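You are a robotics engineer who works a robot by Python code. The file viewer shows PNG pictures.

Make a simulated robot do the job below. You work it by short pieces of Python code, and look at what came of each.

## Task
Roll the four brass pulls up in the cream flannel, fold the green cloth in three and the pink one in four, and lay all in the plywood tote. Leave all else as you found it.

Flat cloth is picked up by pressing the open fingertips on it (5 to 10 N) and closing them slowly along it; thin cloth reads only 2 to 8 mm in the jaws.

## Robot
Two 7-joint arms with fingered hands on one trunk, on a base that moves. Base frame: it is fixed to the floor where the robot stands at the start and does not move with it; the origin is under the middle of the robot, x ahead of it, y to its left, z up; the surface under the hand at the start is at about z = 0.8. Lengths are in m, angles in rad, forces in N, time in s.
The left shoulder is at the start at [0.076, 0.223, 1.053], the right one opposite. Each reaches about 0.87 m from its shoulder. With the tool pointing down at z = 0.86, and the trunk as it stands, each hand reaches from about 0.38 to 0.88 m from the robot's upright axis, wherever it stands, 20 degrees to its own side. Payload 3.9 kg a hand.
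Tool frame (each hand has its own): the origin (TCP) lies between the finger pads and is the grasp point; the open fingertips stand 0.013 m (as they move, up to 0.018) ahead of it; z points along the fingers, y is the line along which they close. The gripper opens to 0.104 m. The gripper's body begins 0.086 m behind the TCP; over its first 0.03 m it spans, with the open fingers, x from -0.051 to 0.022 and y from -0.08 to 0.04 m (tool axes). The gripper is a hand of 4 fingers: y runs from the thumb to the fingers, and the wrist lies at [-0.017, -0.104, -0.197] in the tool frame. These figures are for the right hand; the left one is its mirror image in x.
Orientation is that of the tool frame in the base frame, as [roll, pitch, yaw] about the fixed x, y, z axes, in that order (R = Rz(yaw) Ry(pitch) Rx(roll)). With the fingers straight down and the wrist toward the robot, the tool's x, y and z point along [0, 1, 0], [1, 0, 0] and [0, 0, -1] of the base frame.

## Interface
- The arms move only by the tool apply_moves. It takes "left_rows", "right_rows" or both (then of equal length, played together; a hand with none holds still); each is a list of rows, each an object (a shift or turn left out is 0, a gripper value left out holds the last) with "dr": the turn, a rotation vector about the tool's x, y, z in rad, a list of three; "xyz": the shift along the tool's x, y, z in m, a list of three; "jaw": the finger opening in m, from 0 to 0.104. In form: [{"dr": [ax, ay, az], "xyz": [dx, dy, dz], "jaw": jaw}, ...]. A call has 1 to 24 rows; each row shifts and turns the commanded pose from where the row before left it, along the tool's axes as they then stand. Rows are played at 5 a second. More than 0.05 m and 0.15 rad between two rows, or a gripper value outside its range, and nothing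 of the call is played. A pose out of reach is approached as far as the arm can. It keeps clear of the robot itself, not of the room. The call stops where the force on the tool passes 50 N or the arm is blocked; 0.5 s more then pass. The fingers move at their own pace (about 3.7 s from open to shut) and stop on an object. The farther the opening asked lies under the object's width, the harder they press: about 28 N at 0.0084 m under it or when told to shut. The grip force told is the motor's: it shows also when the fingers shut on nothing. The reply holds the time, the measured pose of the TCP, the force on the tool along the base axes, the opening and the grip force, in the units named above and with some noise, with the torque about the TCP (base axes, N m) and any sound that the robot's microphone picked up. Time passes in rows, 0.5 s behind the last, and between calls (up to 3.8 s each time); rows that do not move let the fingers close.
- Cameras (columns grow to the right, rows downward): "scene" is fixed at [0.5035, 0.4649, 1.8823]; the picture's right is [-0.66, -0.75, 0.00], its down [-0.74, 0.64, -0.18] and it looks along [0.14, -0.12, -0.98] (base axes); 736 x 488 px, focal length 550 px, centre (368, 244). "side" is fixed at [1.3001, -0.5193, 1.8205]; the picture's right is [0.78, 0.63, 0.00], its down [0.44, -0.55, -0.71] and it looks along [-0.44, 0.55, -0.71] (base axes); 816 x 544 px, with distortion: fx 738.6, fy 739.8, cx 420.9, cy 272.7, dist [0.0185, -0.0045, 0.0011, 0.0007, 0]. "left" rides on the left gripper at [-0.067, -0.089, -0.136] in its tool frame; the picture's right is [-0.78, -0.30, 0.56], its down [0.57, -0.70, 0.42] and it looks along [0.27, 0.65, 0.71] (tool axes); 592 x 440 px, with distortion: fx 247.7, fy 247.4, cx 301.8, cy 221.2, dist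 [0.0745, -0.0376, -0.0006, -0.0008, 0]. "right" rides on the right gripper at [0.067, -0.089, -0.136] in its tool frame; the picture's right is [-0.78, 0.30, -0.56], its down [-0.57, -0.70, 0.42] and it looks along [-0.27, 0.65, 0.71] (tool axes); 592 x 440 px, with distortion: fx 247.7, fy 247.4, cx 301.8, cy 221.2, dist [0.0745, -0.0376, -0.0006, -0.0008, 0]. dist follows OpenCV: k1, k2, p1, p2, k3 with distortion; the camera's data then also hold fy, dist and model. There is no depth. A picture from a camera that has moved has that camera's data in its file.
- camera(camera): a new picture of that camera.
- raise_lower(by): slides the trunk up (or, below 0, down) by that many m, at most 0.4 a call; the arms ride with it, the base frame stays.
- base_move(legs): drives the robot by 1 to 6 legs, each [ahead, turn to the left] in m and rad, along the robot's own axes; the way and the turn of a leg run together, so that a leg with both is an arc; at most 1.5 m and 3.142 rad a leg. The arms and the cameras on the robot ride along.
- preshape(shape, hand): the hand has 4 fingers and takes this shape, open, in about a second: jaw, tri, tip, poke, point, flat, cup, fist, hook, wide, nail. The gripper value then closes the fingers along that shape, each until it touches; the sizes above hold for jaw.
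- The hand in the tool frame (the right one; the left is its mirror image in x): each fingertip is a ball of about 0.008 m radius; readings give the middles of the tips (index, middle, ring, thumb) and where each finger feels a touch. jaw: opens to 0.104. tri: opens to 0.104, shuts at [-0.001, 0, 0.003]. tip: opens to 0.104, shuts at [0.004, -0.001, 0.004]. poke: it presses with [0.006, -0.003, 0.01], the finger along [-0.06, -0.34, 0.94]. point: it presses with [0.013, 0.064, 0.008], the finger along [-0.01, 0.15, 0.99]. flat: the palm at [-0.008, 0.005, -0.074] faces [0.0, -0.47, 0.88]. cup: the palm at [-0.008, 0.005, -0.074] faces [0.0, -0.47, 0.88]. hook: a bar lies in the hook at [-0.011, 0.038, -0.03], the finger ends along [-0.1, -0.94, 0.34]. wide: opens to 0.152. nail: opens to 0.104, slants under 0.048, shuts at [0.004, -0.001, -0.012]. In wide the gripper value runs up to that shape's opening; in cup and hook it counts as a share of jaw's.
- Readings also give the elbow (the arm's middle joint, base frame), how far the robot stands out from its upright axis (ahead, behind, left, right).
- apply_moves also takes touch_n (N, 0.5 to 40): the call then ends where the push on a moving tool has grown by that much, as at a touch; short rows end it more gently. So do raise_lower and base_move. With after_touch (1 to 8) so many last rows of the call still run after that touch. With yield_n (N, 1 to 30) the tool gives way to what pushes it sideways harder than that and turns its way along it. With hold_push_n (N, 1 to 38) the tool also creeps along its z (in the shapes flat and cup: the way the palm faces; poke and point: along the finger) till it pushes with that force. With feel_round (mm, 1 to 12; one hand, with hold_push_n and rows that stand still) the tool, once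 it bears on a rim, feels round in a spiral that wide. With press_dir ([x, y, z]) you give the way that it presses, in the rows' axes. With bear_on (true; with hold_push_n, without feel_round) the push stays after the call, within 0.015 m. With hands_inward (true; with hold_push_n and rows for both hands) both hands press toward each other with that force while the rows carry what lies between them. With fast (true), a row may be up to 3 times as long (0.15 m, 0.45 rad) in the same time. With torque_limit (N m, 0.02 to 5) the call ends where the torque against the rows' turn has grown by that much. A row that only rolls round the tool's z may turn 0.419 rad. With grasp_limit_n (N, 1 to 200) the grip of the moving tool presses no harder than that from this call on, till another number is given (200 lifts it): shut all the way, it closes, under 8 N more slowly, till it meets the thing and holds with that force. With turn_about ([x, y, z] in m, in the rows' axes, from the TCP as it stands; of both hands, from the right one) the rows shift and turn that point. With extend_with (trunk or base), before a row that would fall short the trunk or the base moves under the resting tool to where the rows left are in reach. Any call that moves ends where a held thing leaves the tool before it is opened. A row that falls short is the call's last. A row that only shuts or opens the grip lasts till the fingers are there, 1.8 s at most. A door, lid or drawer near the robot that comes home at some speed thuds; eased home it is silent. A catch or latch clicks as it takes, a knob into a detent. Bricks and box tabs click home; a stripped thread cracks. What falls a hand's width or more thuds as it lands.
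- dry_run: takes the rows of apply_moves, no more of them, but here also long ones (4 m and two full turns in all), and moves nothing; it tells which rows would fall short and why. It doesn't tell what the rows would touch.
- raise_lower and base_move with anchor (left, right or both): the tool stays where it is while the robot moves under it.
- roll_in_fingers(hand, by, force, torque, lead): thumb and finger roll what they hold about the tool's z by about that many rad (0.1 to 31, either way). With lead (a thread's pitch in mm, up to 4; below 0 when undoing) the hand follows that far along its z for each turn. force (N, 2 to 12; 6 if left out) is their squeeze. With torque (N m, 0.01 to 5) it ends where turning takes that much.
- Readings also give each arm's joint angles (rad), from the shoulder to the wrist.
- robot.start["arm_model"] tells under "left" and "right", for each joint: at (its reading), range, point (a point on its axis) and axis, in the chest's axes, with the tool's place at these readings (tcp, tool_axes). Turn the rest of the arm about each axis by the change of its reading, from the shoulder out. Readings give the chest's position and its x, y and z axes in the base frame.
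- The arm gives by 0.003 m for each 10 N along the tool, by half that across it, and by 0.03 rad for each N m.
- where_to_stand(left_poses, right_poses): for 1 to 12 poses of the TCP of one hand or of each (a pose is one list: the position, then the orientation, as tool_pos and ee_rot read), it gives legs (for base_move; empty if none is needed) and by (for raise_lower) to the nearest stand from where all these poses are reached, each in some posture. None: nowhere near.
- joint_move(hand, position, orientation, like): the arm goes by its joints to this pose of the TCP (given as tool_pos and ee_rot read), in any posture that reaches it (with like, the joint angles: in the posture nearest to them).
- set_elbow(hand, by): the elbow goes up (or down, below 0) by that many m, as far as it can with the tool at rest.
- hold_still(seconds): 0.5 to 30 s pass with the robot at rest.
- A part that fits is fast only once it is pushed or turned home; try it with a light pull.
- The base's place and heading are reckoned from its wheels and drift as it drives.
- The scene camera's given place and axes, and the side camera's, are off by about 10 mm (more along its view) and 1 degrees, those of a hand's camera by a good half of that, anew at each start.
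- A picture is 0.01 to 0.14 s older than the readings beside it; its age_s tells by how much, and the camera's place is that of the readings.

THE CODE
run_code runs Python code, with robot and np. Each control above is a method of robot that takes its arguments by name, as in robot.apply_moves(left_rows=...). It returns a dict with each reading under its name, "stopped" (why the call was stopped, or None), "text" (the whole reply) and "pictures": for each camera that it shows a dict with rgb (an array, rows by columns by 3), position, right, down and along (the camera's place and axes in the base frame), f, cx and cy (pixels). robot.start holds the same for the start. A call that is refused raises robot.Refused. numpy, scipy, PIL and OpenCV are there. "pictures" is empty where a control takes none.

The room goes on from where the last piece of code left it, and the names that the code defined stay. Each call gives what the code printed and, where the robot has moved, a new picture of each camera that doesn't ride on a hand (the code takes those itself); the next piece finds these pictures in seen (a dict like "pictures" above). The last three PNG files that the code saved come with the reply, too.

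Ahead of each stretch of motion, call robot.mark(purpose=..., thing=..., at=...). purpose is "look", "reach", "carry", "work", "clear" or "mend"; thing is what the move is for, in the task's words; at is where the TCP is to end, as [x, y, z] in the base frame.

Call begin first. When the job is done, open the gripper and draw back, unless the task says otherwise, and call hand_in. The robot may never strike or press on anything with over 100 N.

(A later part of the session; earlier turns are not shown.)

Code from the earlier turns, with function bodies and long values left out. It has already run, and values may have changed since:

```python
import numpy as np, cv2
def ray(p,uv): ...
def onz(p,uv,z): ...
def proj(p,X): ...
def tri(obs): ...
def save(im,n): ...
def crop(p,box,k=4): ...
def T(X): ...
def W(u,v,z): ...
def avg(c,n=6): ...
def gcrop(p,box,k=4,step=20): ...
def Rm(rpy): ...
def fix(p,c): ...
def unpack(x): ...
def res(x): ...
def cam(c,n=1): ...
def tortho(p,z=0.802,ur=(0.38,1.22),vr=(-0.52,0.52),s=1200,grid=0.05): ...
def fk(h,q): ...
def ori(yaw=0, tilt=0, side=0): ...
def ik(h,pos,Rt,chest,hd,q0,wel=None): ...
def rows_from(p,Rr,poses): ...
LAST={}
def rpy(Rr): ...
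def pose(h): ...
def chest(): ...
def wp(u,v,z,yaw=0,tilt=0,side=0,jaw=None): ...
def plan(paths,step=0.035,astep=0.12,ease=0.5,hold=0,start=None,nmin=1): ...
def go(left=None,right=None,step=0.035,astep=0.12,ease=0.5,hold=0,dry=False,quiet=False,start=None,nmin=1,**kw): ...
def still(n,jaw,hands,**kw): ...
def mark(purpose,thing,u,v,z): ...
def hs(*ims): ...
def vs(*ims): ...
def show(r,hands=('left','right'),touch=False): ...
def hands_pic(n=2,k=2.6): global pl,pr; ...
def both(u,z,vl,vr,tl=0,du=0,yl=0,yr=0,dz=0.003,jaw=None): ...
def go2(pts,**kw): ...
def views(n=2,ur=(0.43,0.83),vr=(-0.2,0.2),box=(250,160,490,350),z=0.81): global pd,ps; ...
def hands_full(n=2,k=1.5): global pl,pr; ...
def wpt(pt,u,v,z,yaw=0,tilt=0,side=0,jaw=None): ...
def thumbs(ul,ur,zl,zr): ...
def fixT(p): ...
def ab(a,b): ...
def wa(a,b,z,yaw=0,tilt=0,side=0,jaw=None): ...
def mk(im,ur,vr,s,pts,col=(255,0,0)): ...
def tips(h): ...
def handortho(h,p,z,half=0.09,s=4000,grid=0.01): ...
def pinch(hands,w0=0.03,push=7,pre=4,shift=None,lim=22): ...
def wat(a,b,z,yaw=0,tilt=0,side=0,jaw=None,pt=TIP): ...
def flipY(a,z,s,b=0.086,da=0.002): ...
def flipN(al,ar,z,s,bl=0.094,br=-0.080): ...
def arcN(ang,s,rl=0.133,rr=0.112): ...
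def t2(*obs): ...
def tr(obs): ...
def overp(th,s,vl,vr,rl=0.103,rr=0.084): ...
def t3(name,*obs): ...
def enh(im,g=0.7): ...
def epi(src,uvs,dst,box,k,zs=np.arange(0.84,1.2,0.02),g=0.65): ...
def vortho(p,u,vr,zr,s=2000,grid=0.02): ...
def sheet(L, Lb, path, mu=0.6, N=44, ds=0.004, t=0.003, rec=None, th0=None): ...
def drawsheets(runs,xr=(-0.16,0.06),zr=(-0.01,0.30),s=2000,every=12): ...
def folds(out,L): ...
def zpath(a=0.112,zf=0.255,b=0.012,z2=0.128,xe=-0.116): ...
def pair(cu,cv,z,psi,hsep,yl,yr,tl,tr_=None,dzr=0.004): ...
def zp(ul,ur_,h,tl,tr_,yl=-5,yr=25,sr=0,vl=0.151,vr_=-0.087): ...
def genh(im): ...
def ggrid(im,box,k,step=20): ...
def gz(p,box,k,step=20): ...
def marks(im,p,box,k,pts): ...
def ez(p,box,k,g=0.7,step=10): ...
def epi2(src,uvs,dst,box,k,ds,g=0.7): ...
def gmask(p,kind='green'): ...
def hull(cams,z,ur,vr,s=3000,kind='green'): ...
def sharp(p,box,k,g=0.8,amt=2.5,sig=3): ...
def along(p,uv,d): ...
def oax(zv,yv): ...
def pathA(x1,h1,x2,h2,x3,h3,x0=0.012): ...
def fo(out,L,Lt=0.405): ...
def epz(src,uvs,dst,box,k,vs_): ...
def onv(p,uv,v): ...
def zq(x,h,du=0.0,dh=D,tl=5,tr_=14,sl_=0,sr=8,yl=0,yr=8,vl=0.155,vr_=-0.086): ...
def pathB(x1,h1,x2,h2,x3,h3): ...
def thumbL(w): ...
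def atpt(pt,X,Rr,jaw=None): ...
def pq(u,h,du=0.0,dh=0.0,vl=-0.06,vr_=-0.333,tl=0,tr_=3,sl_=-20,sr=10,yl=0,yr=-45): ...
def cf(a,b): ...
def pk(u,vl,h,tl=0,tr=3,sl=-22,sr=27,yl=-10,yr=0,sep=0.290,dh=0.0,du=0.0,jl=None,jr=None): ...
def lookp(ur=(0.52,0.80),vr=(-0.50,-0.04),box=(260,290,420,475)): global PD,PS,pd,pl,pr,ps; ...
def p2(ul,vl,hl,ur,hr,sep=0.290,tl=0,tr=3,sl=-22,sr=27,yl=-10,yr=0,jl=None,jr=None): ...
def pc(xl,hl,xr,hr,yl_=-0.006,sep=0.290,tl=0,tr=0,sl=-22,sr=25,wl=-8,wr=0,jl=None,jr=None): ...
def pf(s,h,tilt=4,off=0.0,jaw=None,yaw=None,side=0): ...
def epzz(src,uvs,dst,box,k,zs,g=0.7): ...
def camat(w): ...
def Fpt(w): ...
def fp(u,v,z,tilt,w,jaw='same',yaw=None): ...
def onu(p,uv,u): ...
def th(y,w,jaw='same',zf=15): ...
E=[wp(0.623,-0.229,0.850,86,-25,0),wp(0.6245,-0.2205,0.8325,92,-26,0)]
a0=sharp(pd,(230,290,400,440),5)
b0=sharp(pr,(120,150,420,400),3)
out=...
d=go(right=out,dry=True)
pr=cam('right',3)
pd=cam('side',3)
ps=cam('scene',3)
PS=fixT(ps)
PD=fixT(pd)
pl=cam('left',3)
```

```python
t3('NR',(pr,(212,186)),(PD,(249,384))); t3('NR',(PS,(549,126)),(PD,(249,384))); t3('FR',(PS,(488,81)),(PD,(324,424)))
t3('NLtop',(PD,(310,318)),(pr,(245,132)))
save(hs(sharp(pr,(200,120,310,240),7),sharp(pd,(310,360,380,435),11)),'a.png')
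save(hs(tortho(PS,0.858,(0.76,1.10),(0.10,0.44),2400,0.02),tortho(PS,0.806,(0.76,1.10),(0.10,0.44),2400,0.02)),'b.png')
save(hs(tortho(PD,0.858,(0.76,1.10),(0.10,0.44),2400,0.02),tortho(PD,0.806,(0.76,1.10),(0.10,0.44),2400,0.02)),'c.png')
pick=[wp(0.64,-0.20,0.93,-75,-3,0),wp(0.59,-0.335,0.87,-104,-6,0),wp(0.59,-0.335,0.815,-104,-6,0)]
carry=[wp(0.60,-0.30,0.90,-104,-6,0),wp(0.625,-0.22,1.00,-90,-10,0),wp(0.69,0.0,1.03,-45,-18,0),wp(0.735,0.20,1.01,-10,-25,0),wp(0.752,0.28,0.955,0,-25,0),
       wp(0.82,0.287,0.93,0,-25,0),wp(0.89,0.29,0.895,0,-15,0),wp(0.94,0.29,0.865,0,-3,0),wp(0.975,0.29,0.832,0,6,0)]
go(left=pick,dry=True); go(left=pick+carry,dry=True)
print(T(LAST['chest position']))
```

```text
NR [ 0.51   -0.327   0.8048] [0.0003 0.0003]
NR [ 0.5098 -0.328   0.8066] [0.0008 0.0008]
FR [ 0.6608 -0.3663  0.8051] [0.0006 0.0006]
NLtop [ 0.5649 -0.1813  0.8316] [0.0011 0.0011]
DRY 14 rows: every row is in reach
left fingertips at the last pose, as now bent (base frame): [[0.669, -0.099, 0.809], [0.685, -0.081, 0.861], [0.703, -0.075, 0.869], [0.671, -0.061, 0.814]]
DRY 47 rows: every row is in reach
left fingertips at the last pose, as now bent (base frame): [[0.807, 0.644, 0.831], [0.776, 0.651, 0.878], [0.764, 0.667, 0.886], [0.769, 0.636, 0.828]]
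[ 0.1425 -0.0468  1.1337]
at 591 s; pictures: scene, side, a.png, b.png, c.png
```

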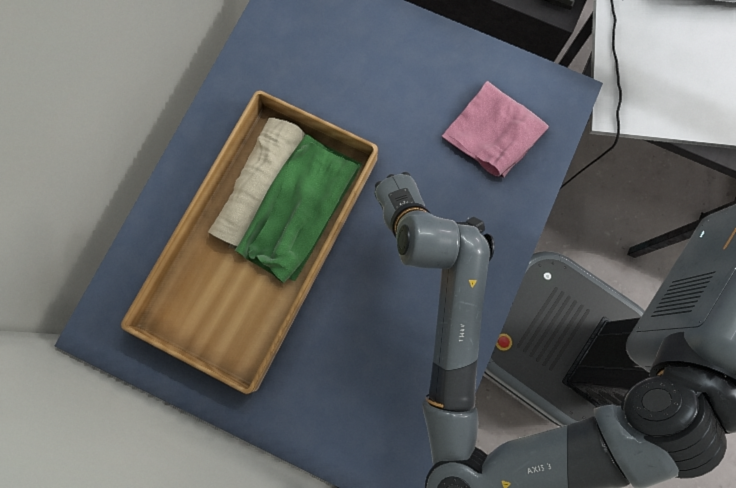

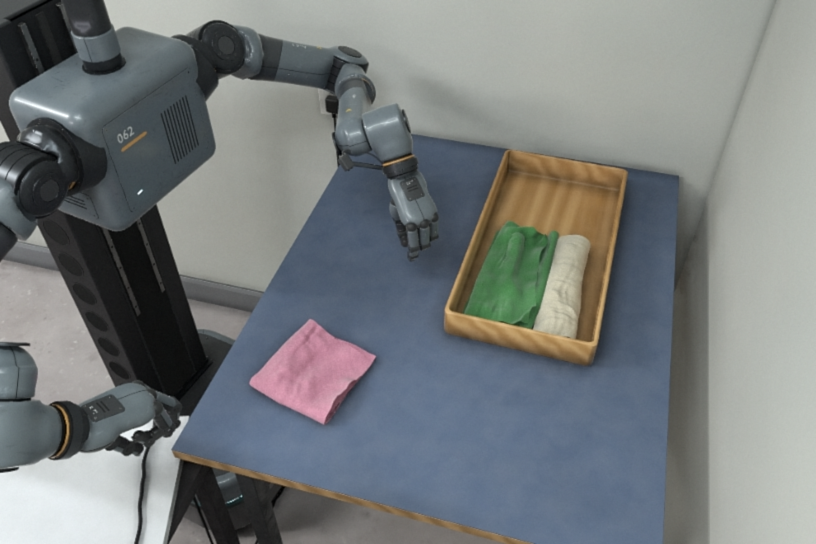

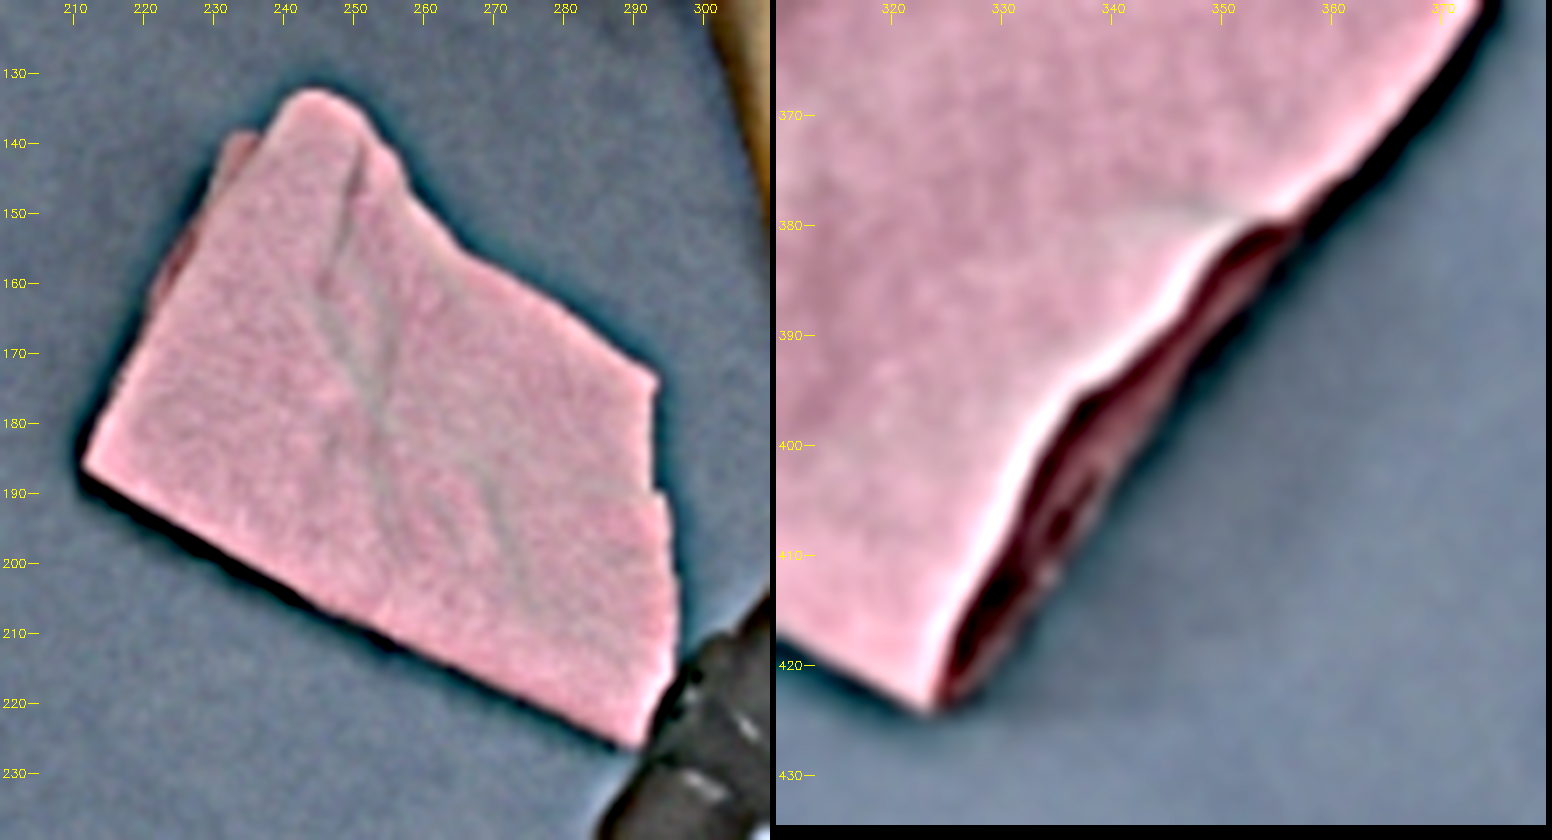

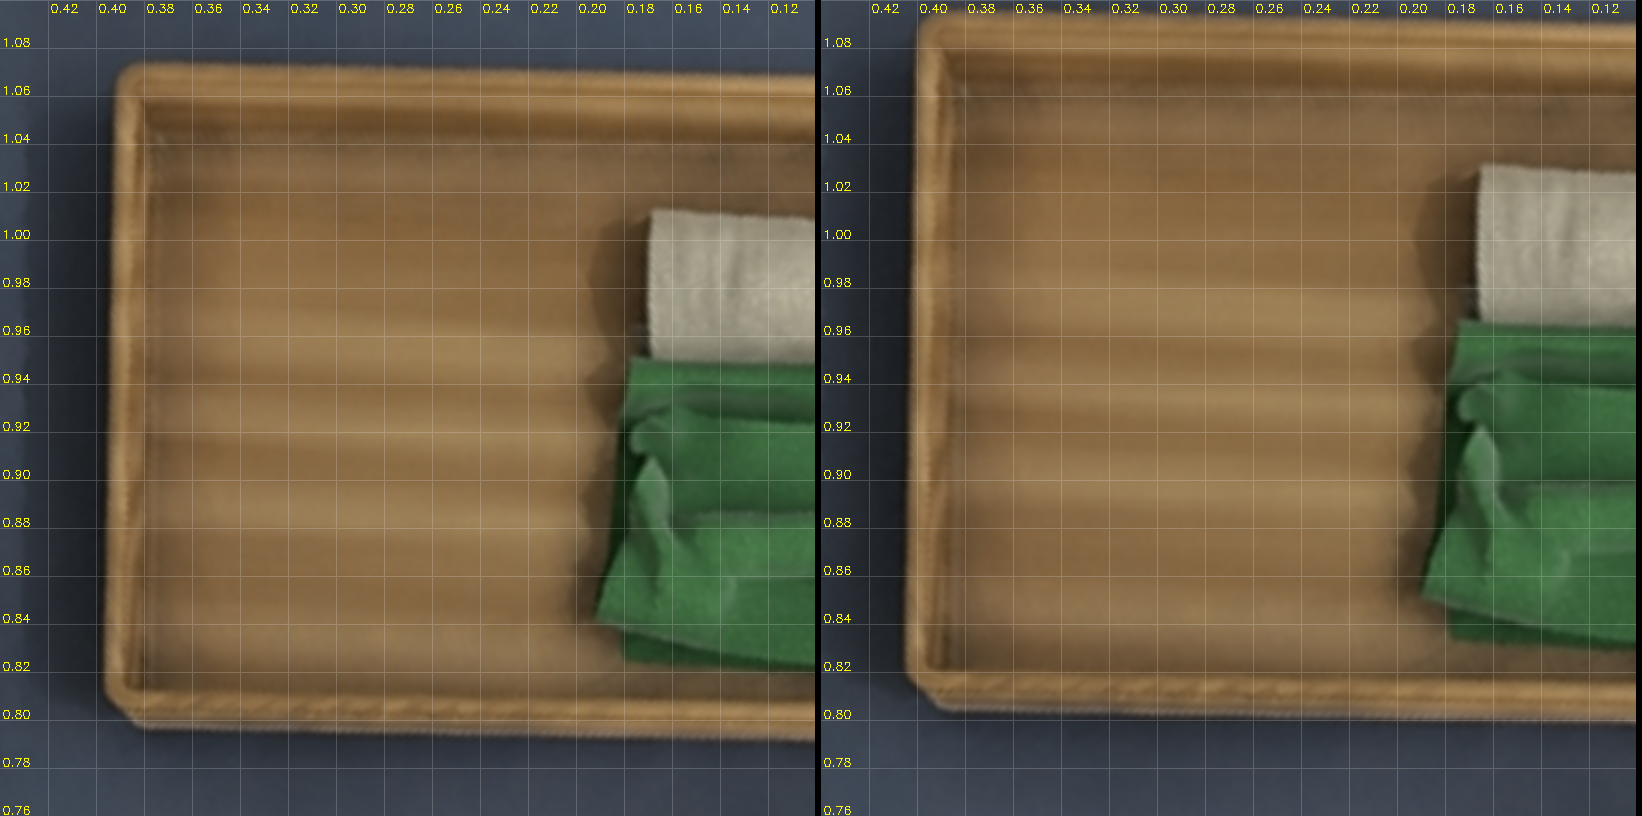

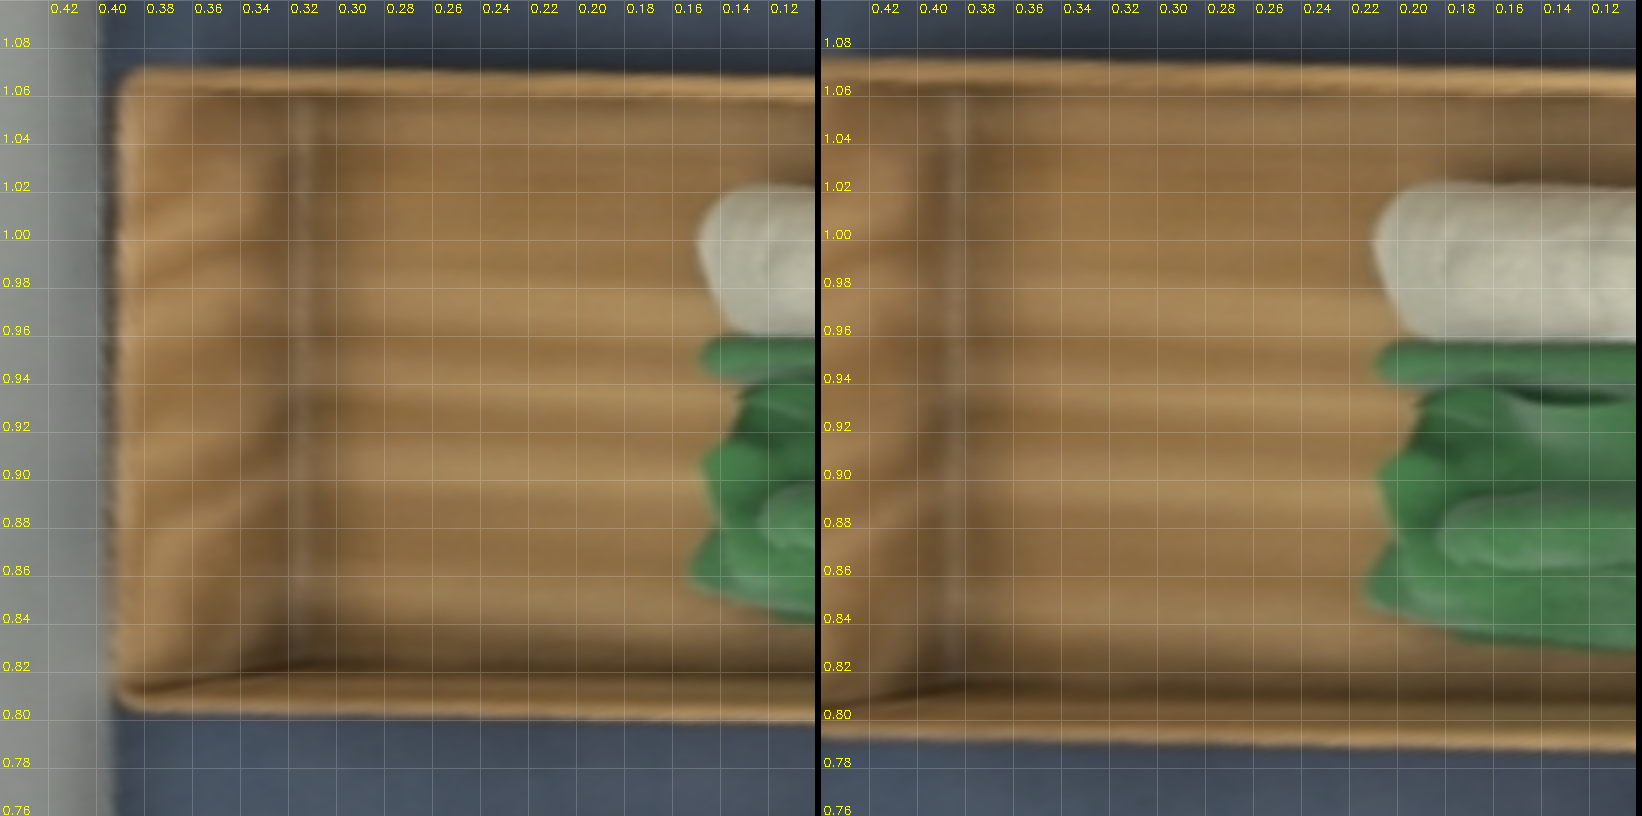

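```python
YL=-104.3
mark('reach','pink cloth',0.589,-0.334,0.812)
r=show(robot.preshape(shape='tri',hand='left'),('left',))
pick=[wp(0.645,-0.19,0.915,-72,-3,0,0.036),wp(0.589,-0.334,0.868,YL,-6,0,0.036)]
go(left=pick,step=0.03,astep=0.09)
print(tips('left'))
pl=cam('left',3); pr=cam('right',3); pd=cam('side',3); PD=fixT(pd)
save(tortho(pl,0.803,(0.48,0.72),(-0.42,-0.16),3500,0.01),'a.png')
save(hs(sharp(pl,(230,150,500,400),3),sharp(pr,(180,80,330,260),4)),'b.png')
```

```text
t=592.3 stop=
  left T [ 0.6994 -0.0208  0.8953] F [ 0.1 -0.  -0.1] w 0.1006 gf 0.1 elb [0.45 0.35 1.02] touch None
t=595.9 stop=
  left T [ 0.5888 -0.334   0.8685] F [0.  0.3 0.1] w 0.0348 gf 0.1 elb [0.53 0.08 1.03] touch None
[[ 0.5737 -0.3567  0.8621]
 [ 0.593  -0.3618  0.8624]
 [ 0.6174 -0.3403  0.9232]
 [ 0.5957 -0.3081  0.8686]]
at 596 s; pictures: scene, side, a.png, b.png
```

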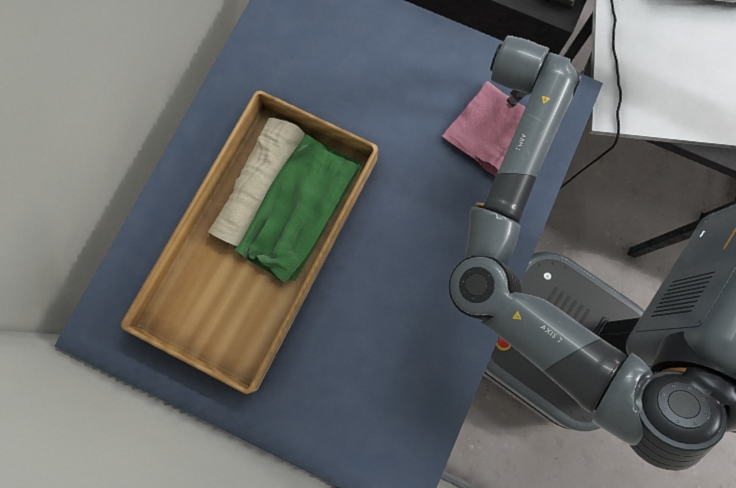

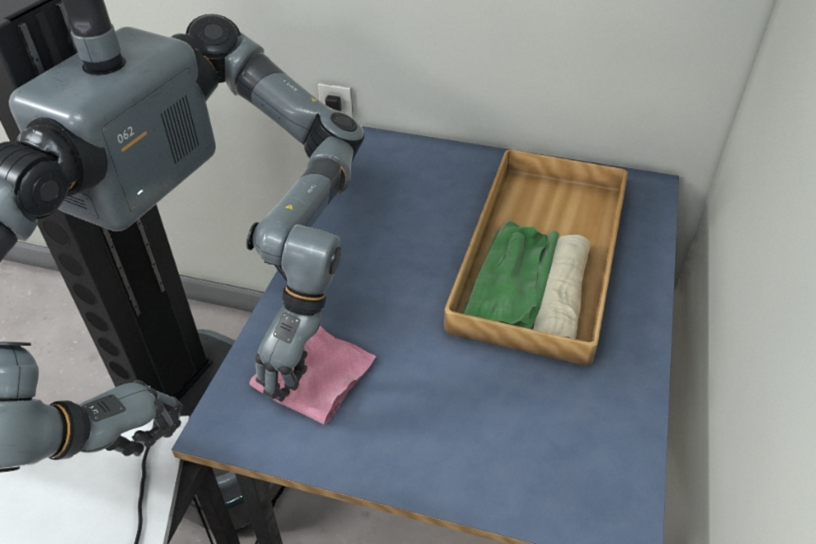

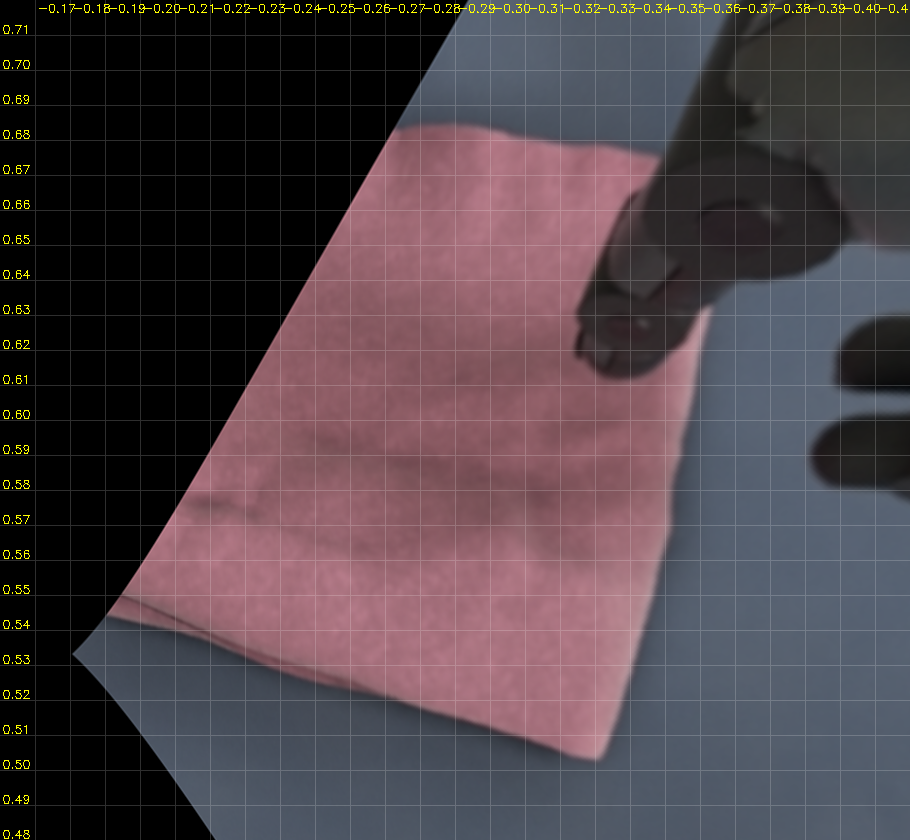

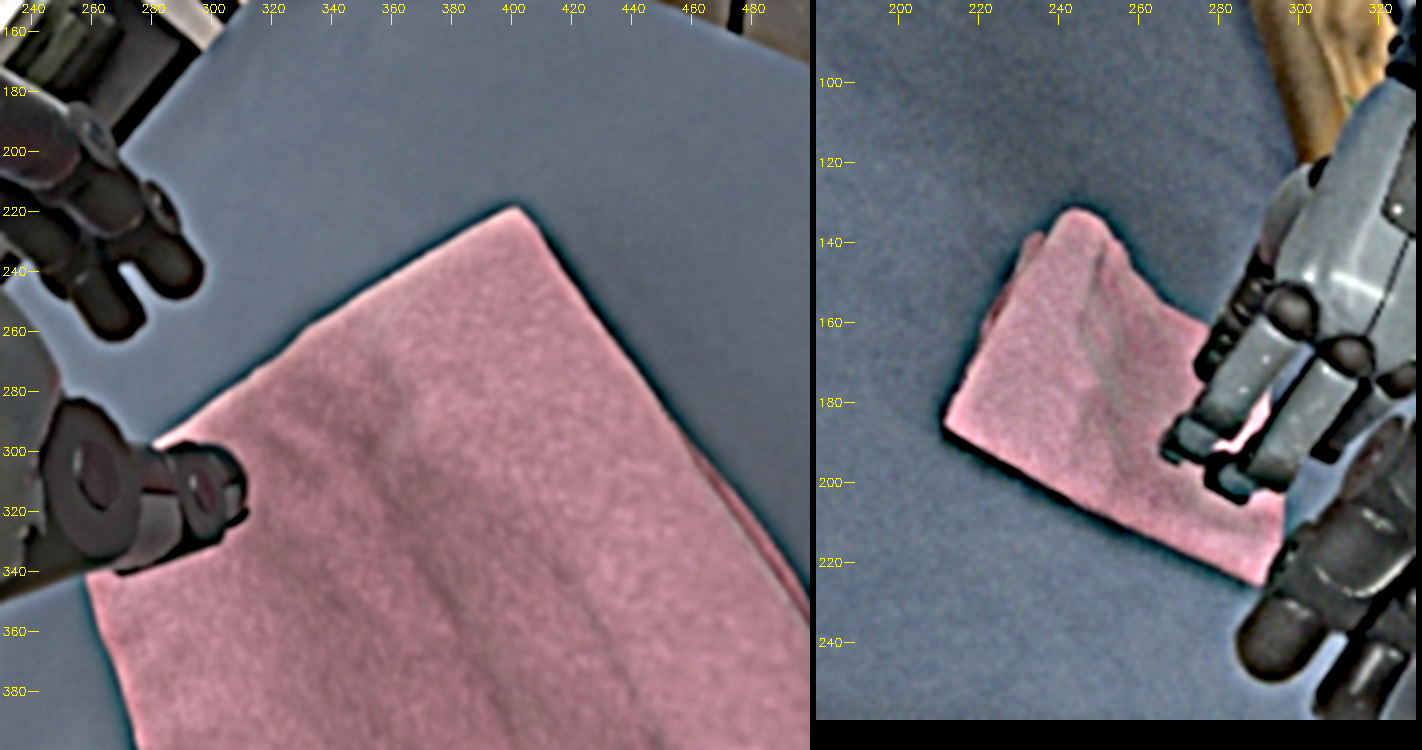

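```python
mark('reach','pink cloth',0.592,-0.322,0.814)
go(left=[wp(0.5875,-0.3402,0.835,YL,-6,0,0.036),wp(0.5875,-0.3402,0.8162,YL,-6,0,0.036)],step=0.014)
print(tips('left'))
def Tpt(w): return np.array([0,-(w/2+0.0094),0.002])
p,Rr=pose('left'); X=T(p+Rr@Tpt(0.035))
ws=[0.031,0.027,0.023,0.019,0.015,0.010]; tl=[-6.5,-7.2,-8,-9,-10.5,-12]
S=[atpt(Tpt(w),X,ori(YL,t,0),w if w>0.012 else 0.0) for w,t in zip(ws,tl)]
rows=[{'xyz':[0,0,0]}]*3+rows_from(p,Rr,S)+[{'jaw':0.0}]
r=show(robot.apply_moves(left_rows=rows,hold_push_n=6,grasp_limit_n=16),('left',),touch=True)
print(tips('left'))
pl=cam('left',2); pr=cam('right',3); pd=cam('side',3); PD=fixT(pd)
save(sharp(pl,(220,170,480,400),4),'a.png')
save(hs(sharp(pd,(230,310,390,440),5),sharp(pr,(190,120,320,250),5)),'b.png')
```

```text
t=597.3 stop=
  left T [ 0.5879 -0.3409  0.8151] F [0.2 0.1 0.3] w 0.0348 gf 0.0 elb [0.52 0.07 1.02] touch None
[[ 0.5728 -0.3636  0.8086]
 [ 0.5921 -0.3687  0.8087]
 [ 0.6168 -0.3476  0.8696]
 [ 0.5948 -0.3149  0.8154]]
t=599.8 stop=
  left T [ 0.5904 -0.3282  0.811 ] F [-0.5 -2.1  6.5] w 0.0096 gf 15.9 elb [0.52 0.07 1.02] touch [[-0.0115, 0.0124, 0.0119], None, None, None]
[[ 0.5792 -0.3367  0.8054]
 [ 0.5987 -0.3408  0.8064]
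 [ 0.6174 -0.3434  0.8749]
 [ 0.5889 -0.3251  0.8119]]
at 600 s; pictures: scene, side, a.png, b.png
```

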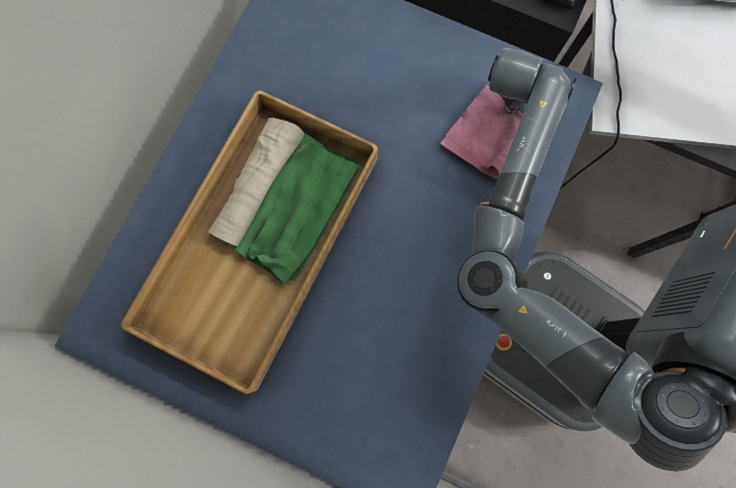

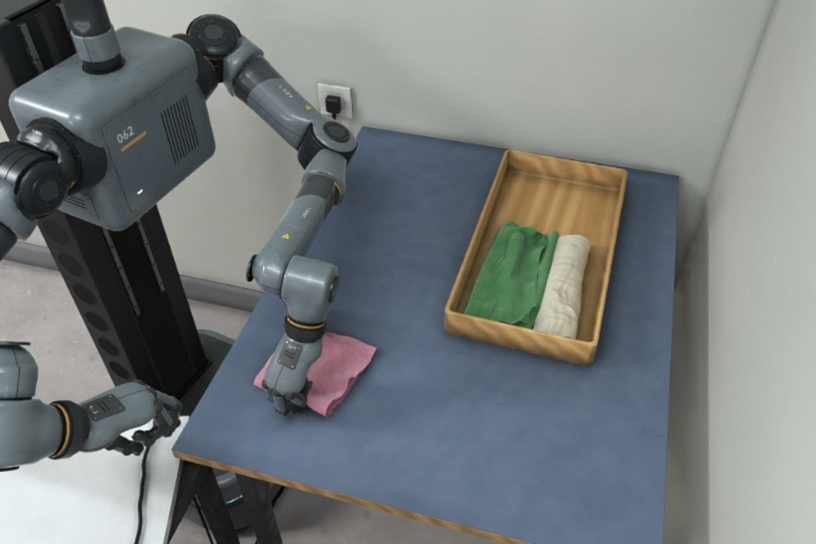

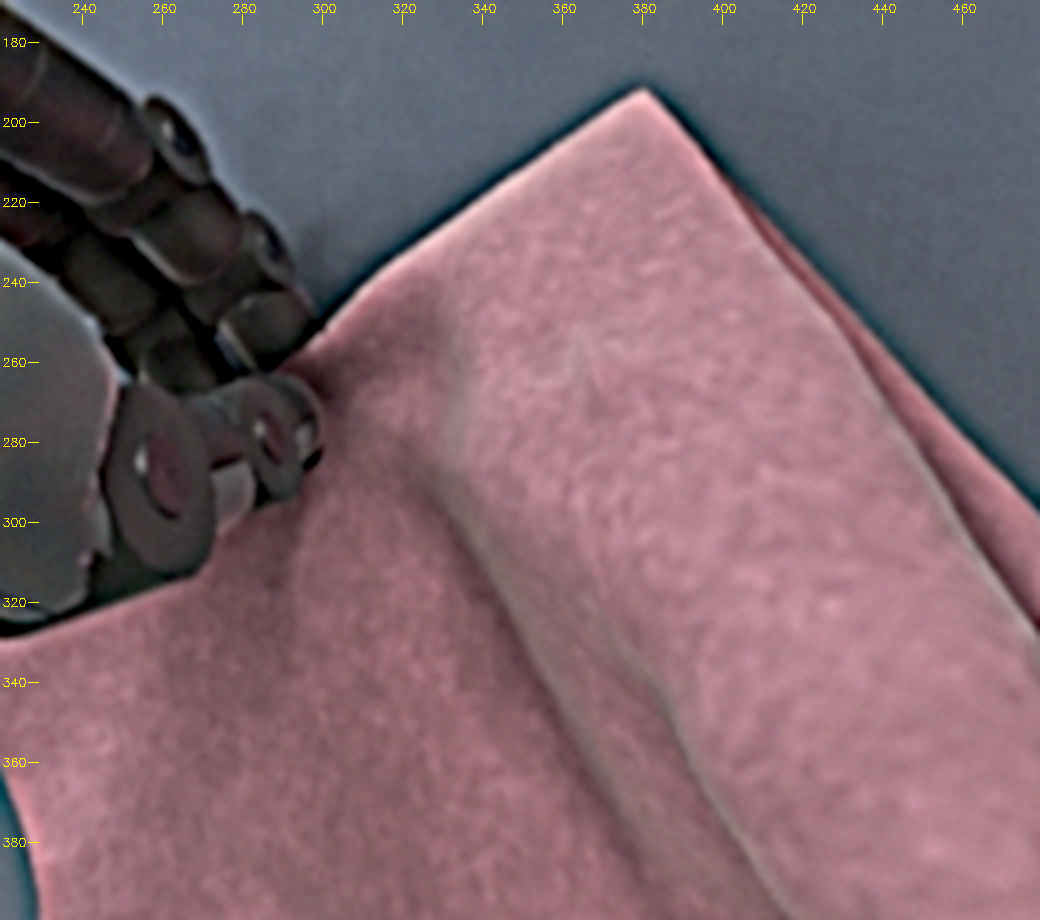

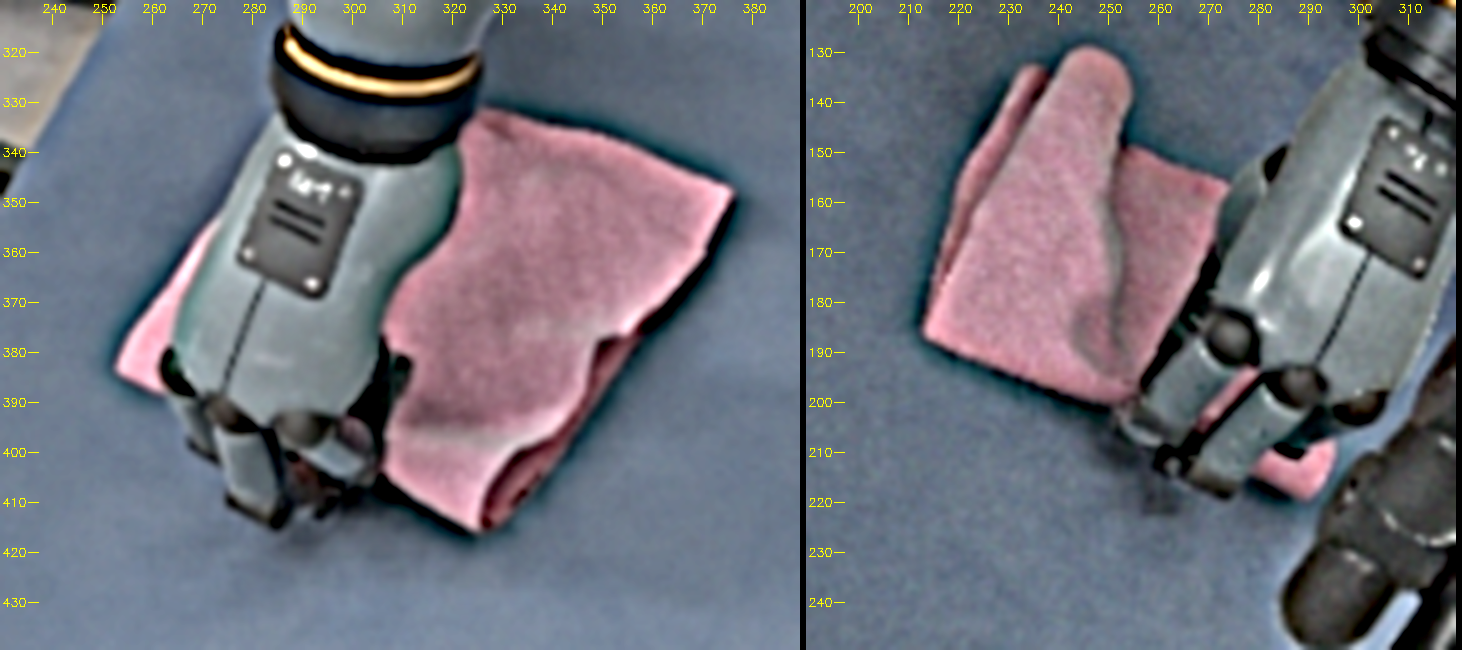

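```python
mark('carry','pink cloth',0.975,0.29,0.832)
go(left=[wp(0.5908,-0.327,0.828,YL,-12,0),wp(0.592,-0.322,0.855,YL,-14,0)],step=0.009)
print(tips('left'))
pl=cam('left',2); pr=cam('right',3); pd=cam('side',3); PD=fixT(pd)
save(sharp(pl,(200,170,500,430),4),'a.png')
save(hs(sharp(pd,(230,300,390,440),6),sharp(pr,(190,110,320,250),6)),'b.png')
```

```text
t=601.5 stop=
  left T [ 0.593  -0.3208  0.8521] F [ 0.   0.5 -0.1] w 0.0067 gf 16.4 elb [0.53 0.06 1.04] touch None
[[ 0.5822 -0.3294  0.8456]
 [ 0.6016 -0.3331  0.8468]
 [ 0.62   -0.34    0.9167]
 [ 0.5924 -0.3177  0.8524]]
at 602 s; pictures: scene, side, a.png, b.png
```

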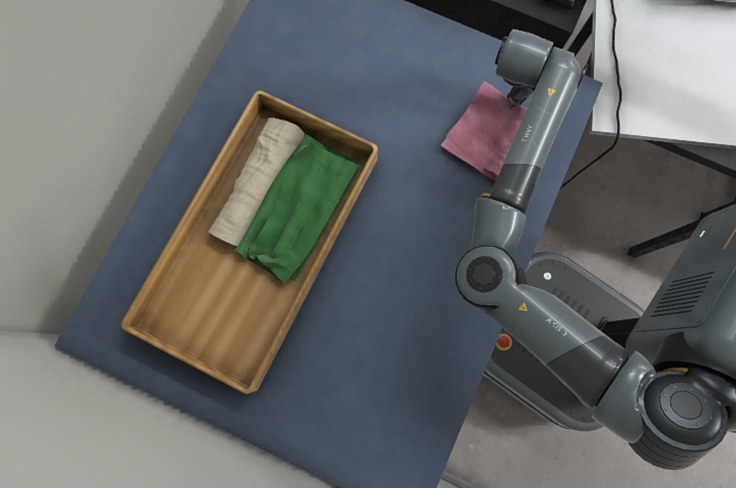

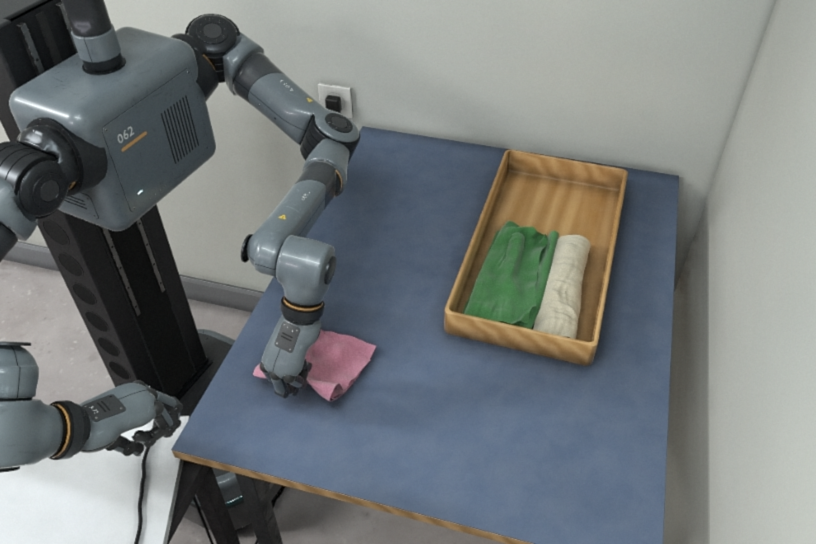

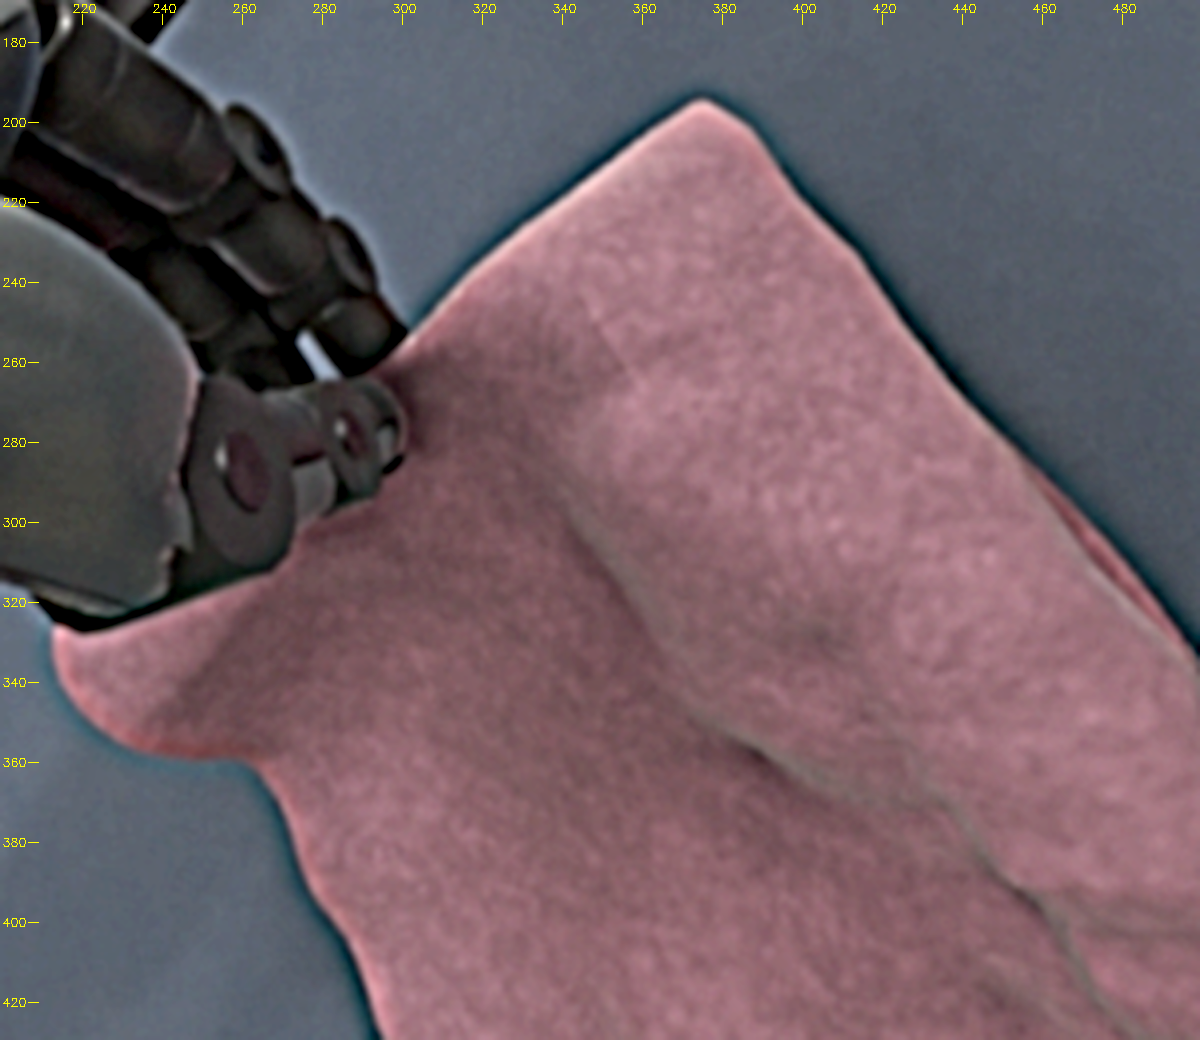

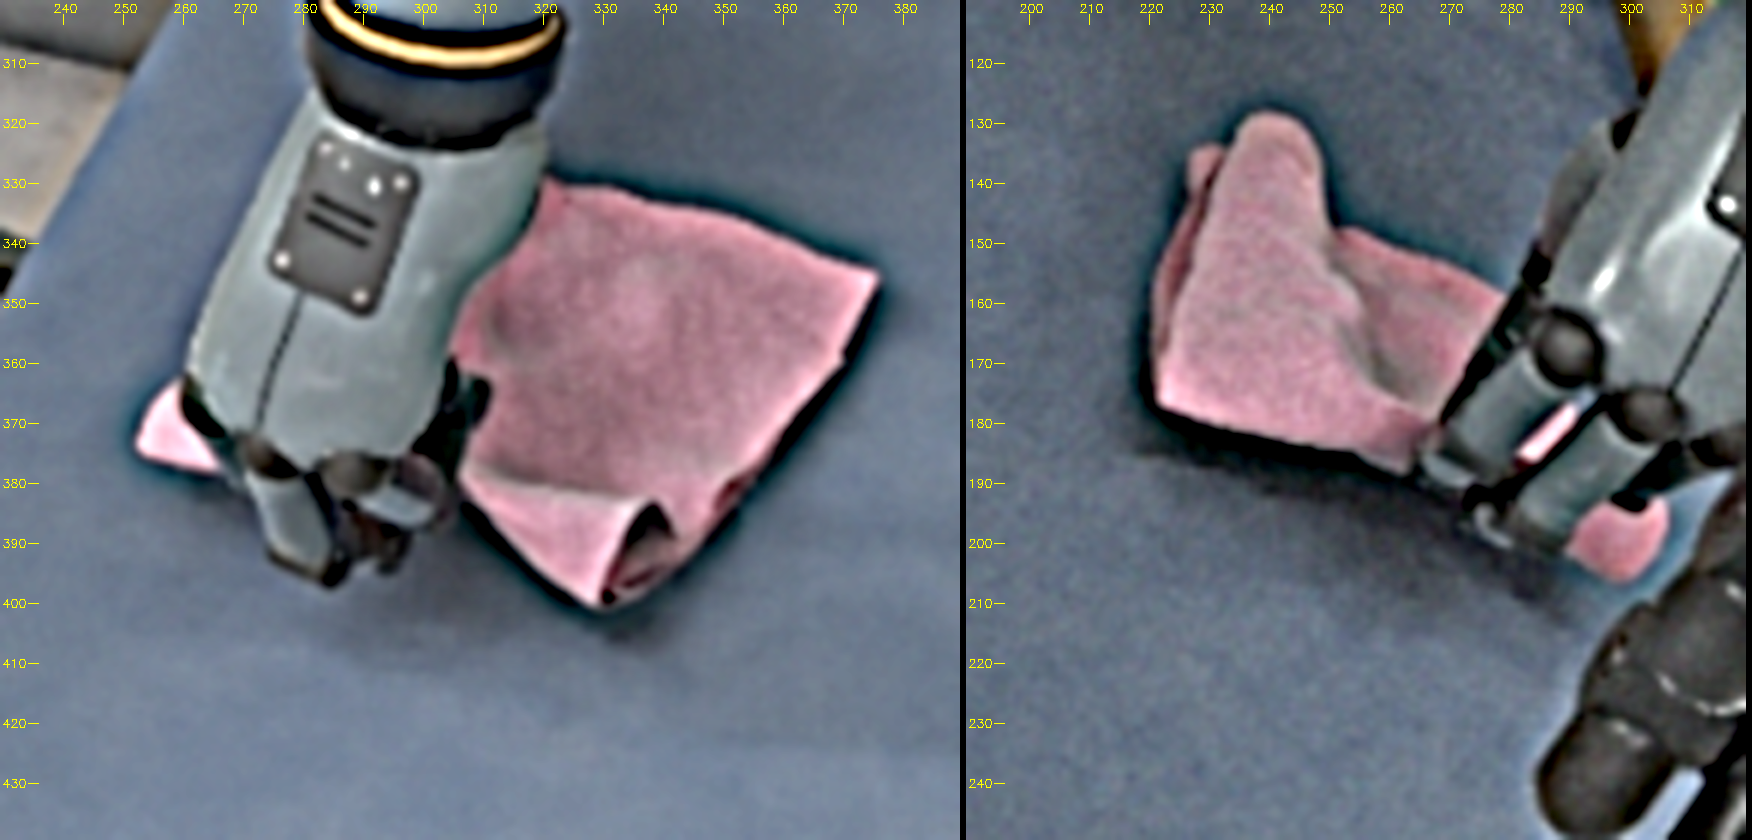

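```python
mark('carry','pink cloth',0.975,0.29,0.832)
go(left=[wp(0.599,-0.295,0.90,YL,-17,0),wp(0.610,-0.255,0.95,-100,-18,0),wp(0.635,-0.18,1.005,-85,-18,0),wp(0.66,-0.10,1.025,-66,-19,0)],step=0.02,astep=0.08)
pl=cam('left',2); pr=cam('right',3); pd=cam('side',3); PD=fixT(pd)
save(enh(pl['rgb']),'a.png')
save(hs(sharp(pd,(300,170,440,320),6),sharp(pr,(240,20,390,170),6)),'b.png')
```

```text
t=605.5 stop=
  left T [ 0.6596 -0.0999  1.0252] F [ 0.5  0.2 -0.3] w 0.0056 gf 15.9 elb [0.54 0.23 1.09] touch None
at 606 s; pictures: scene, side, a.png, b.png
```

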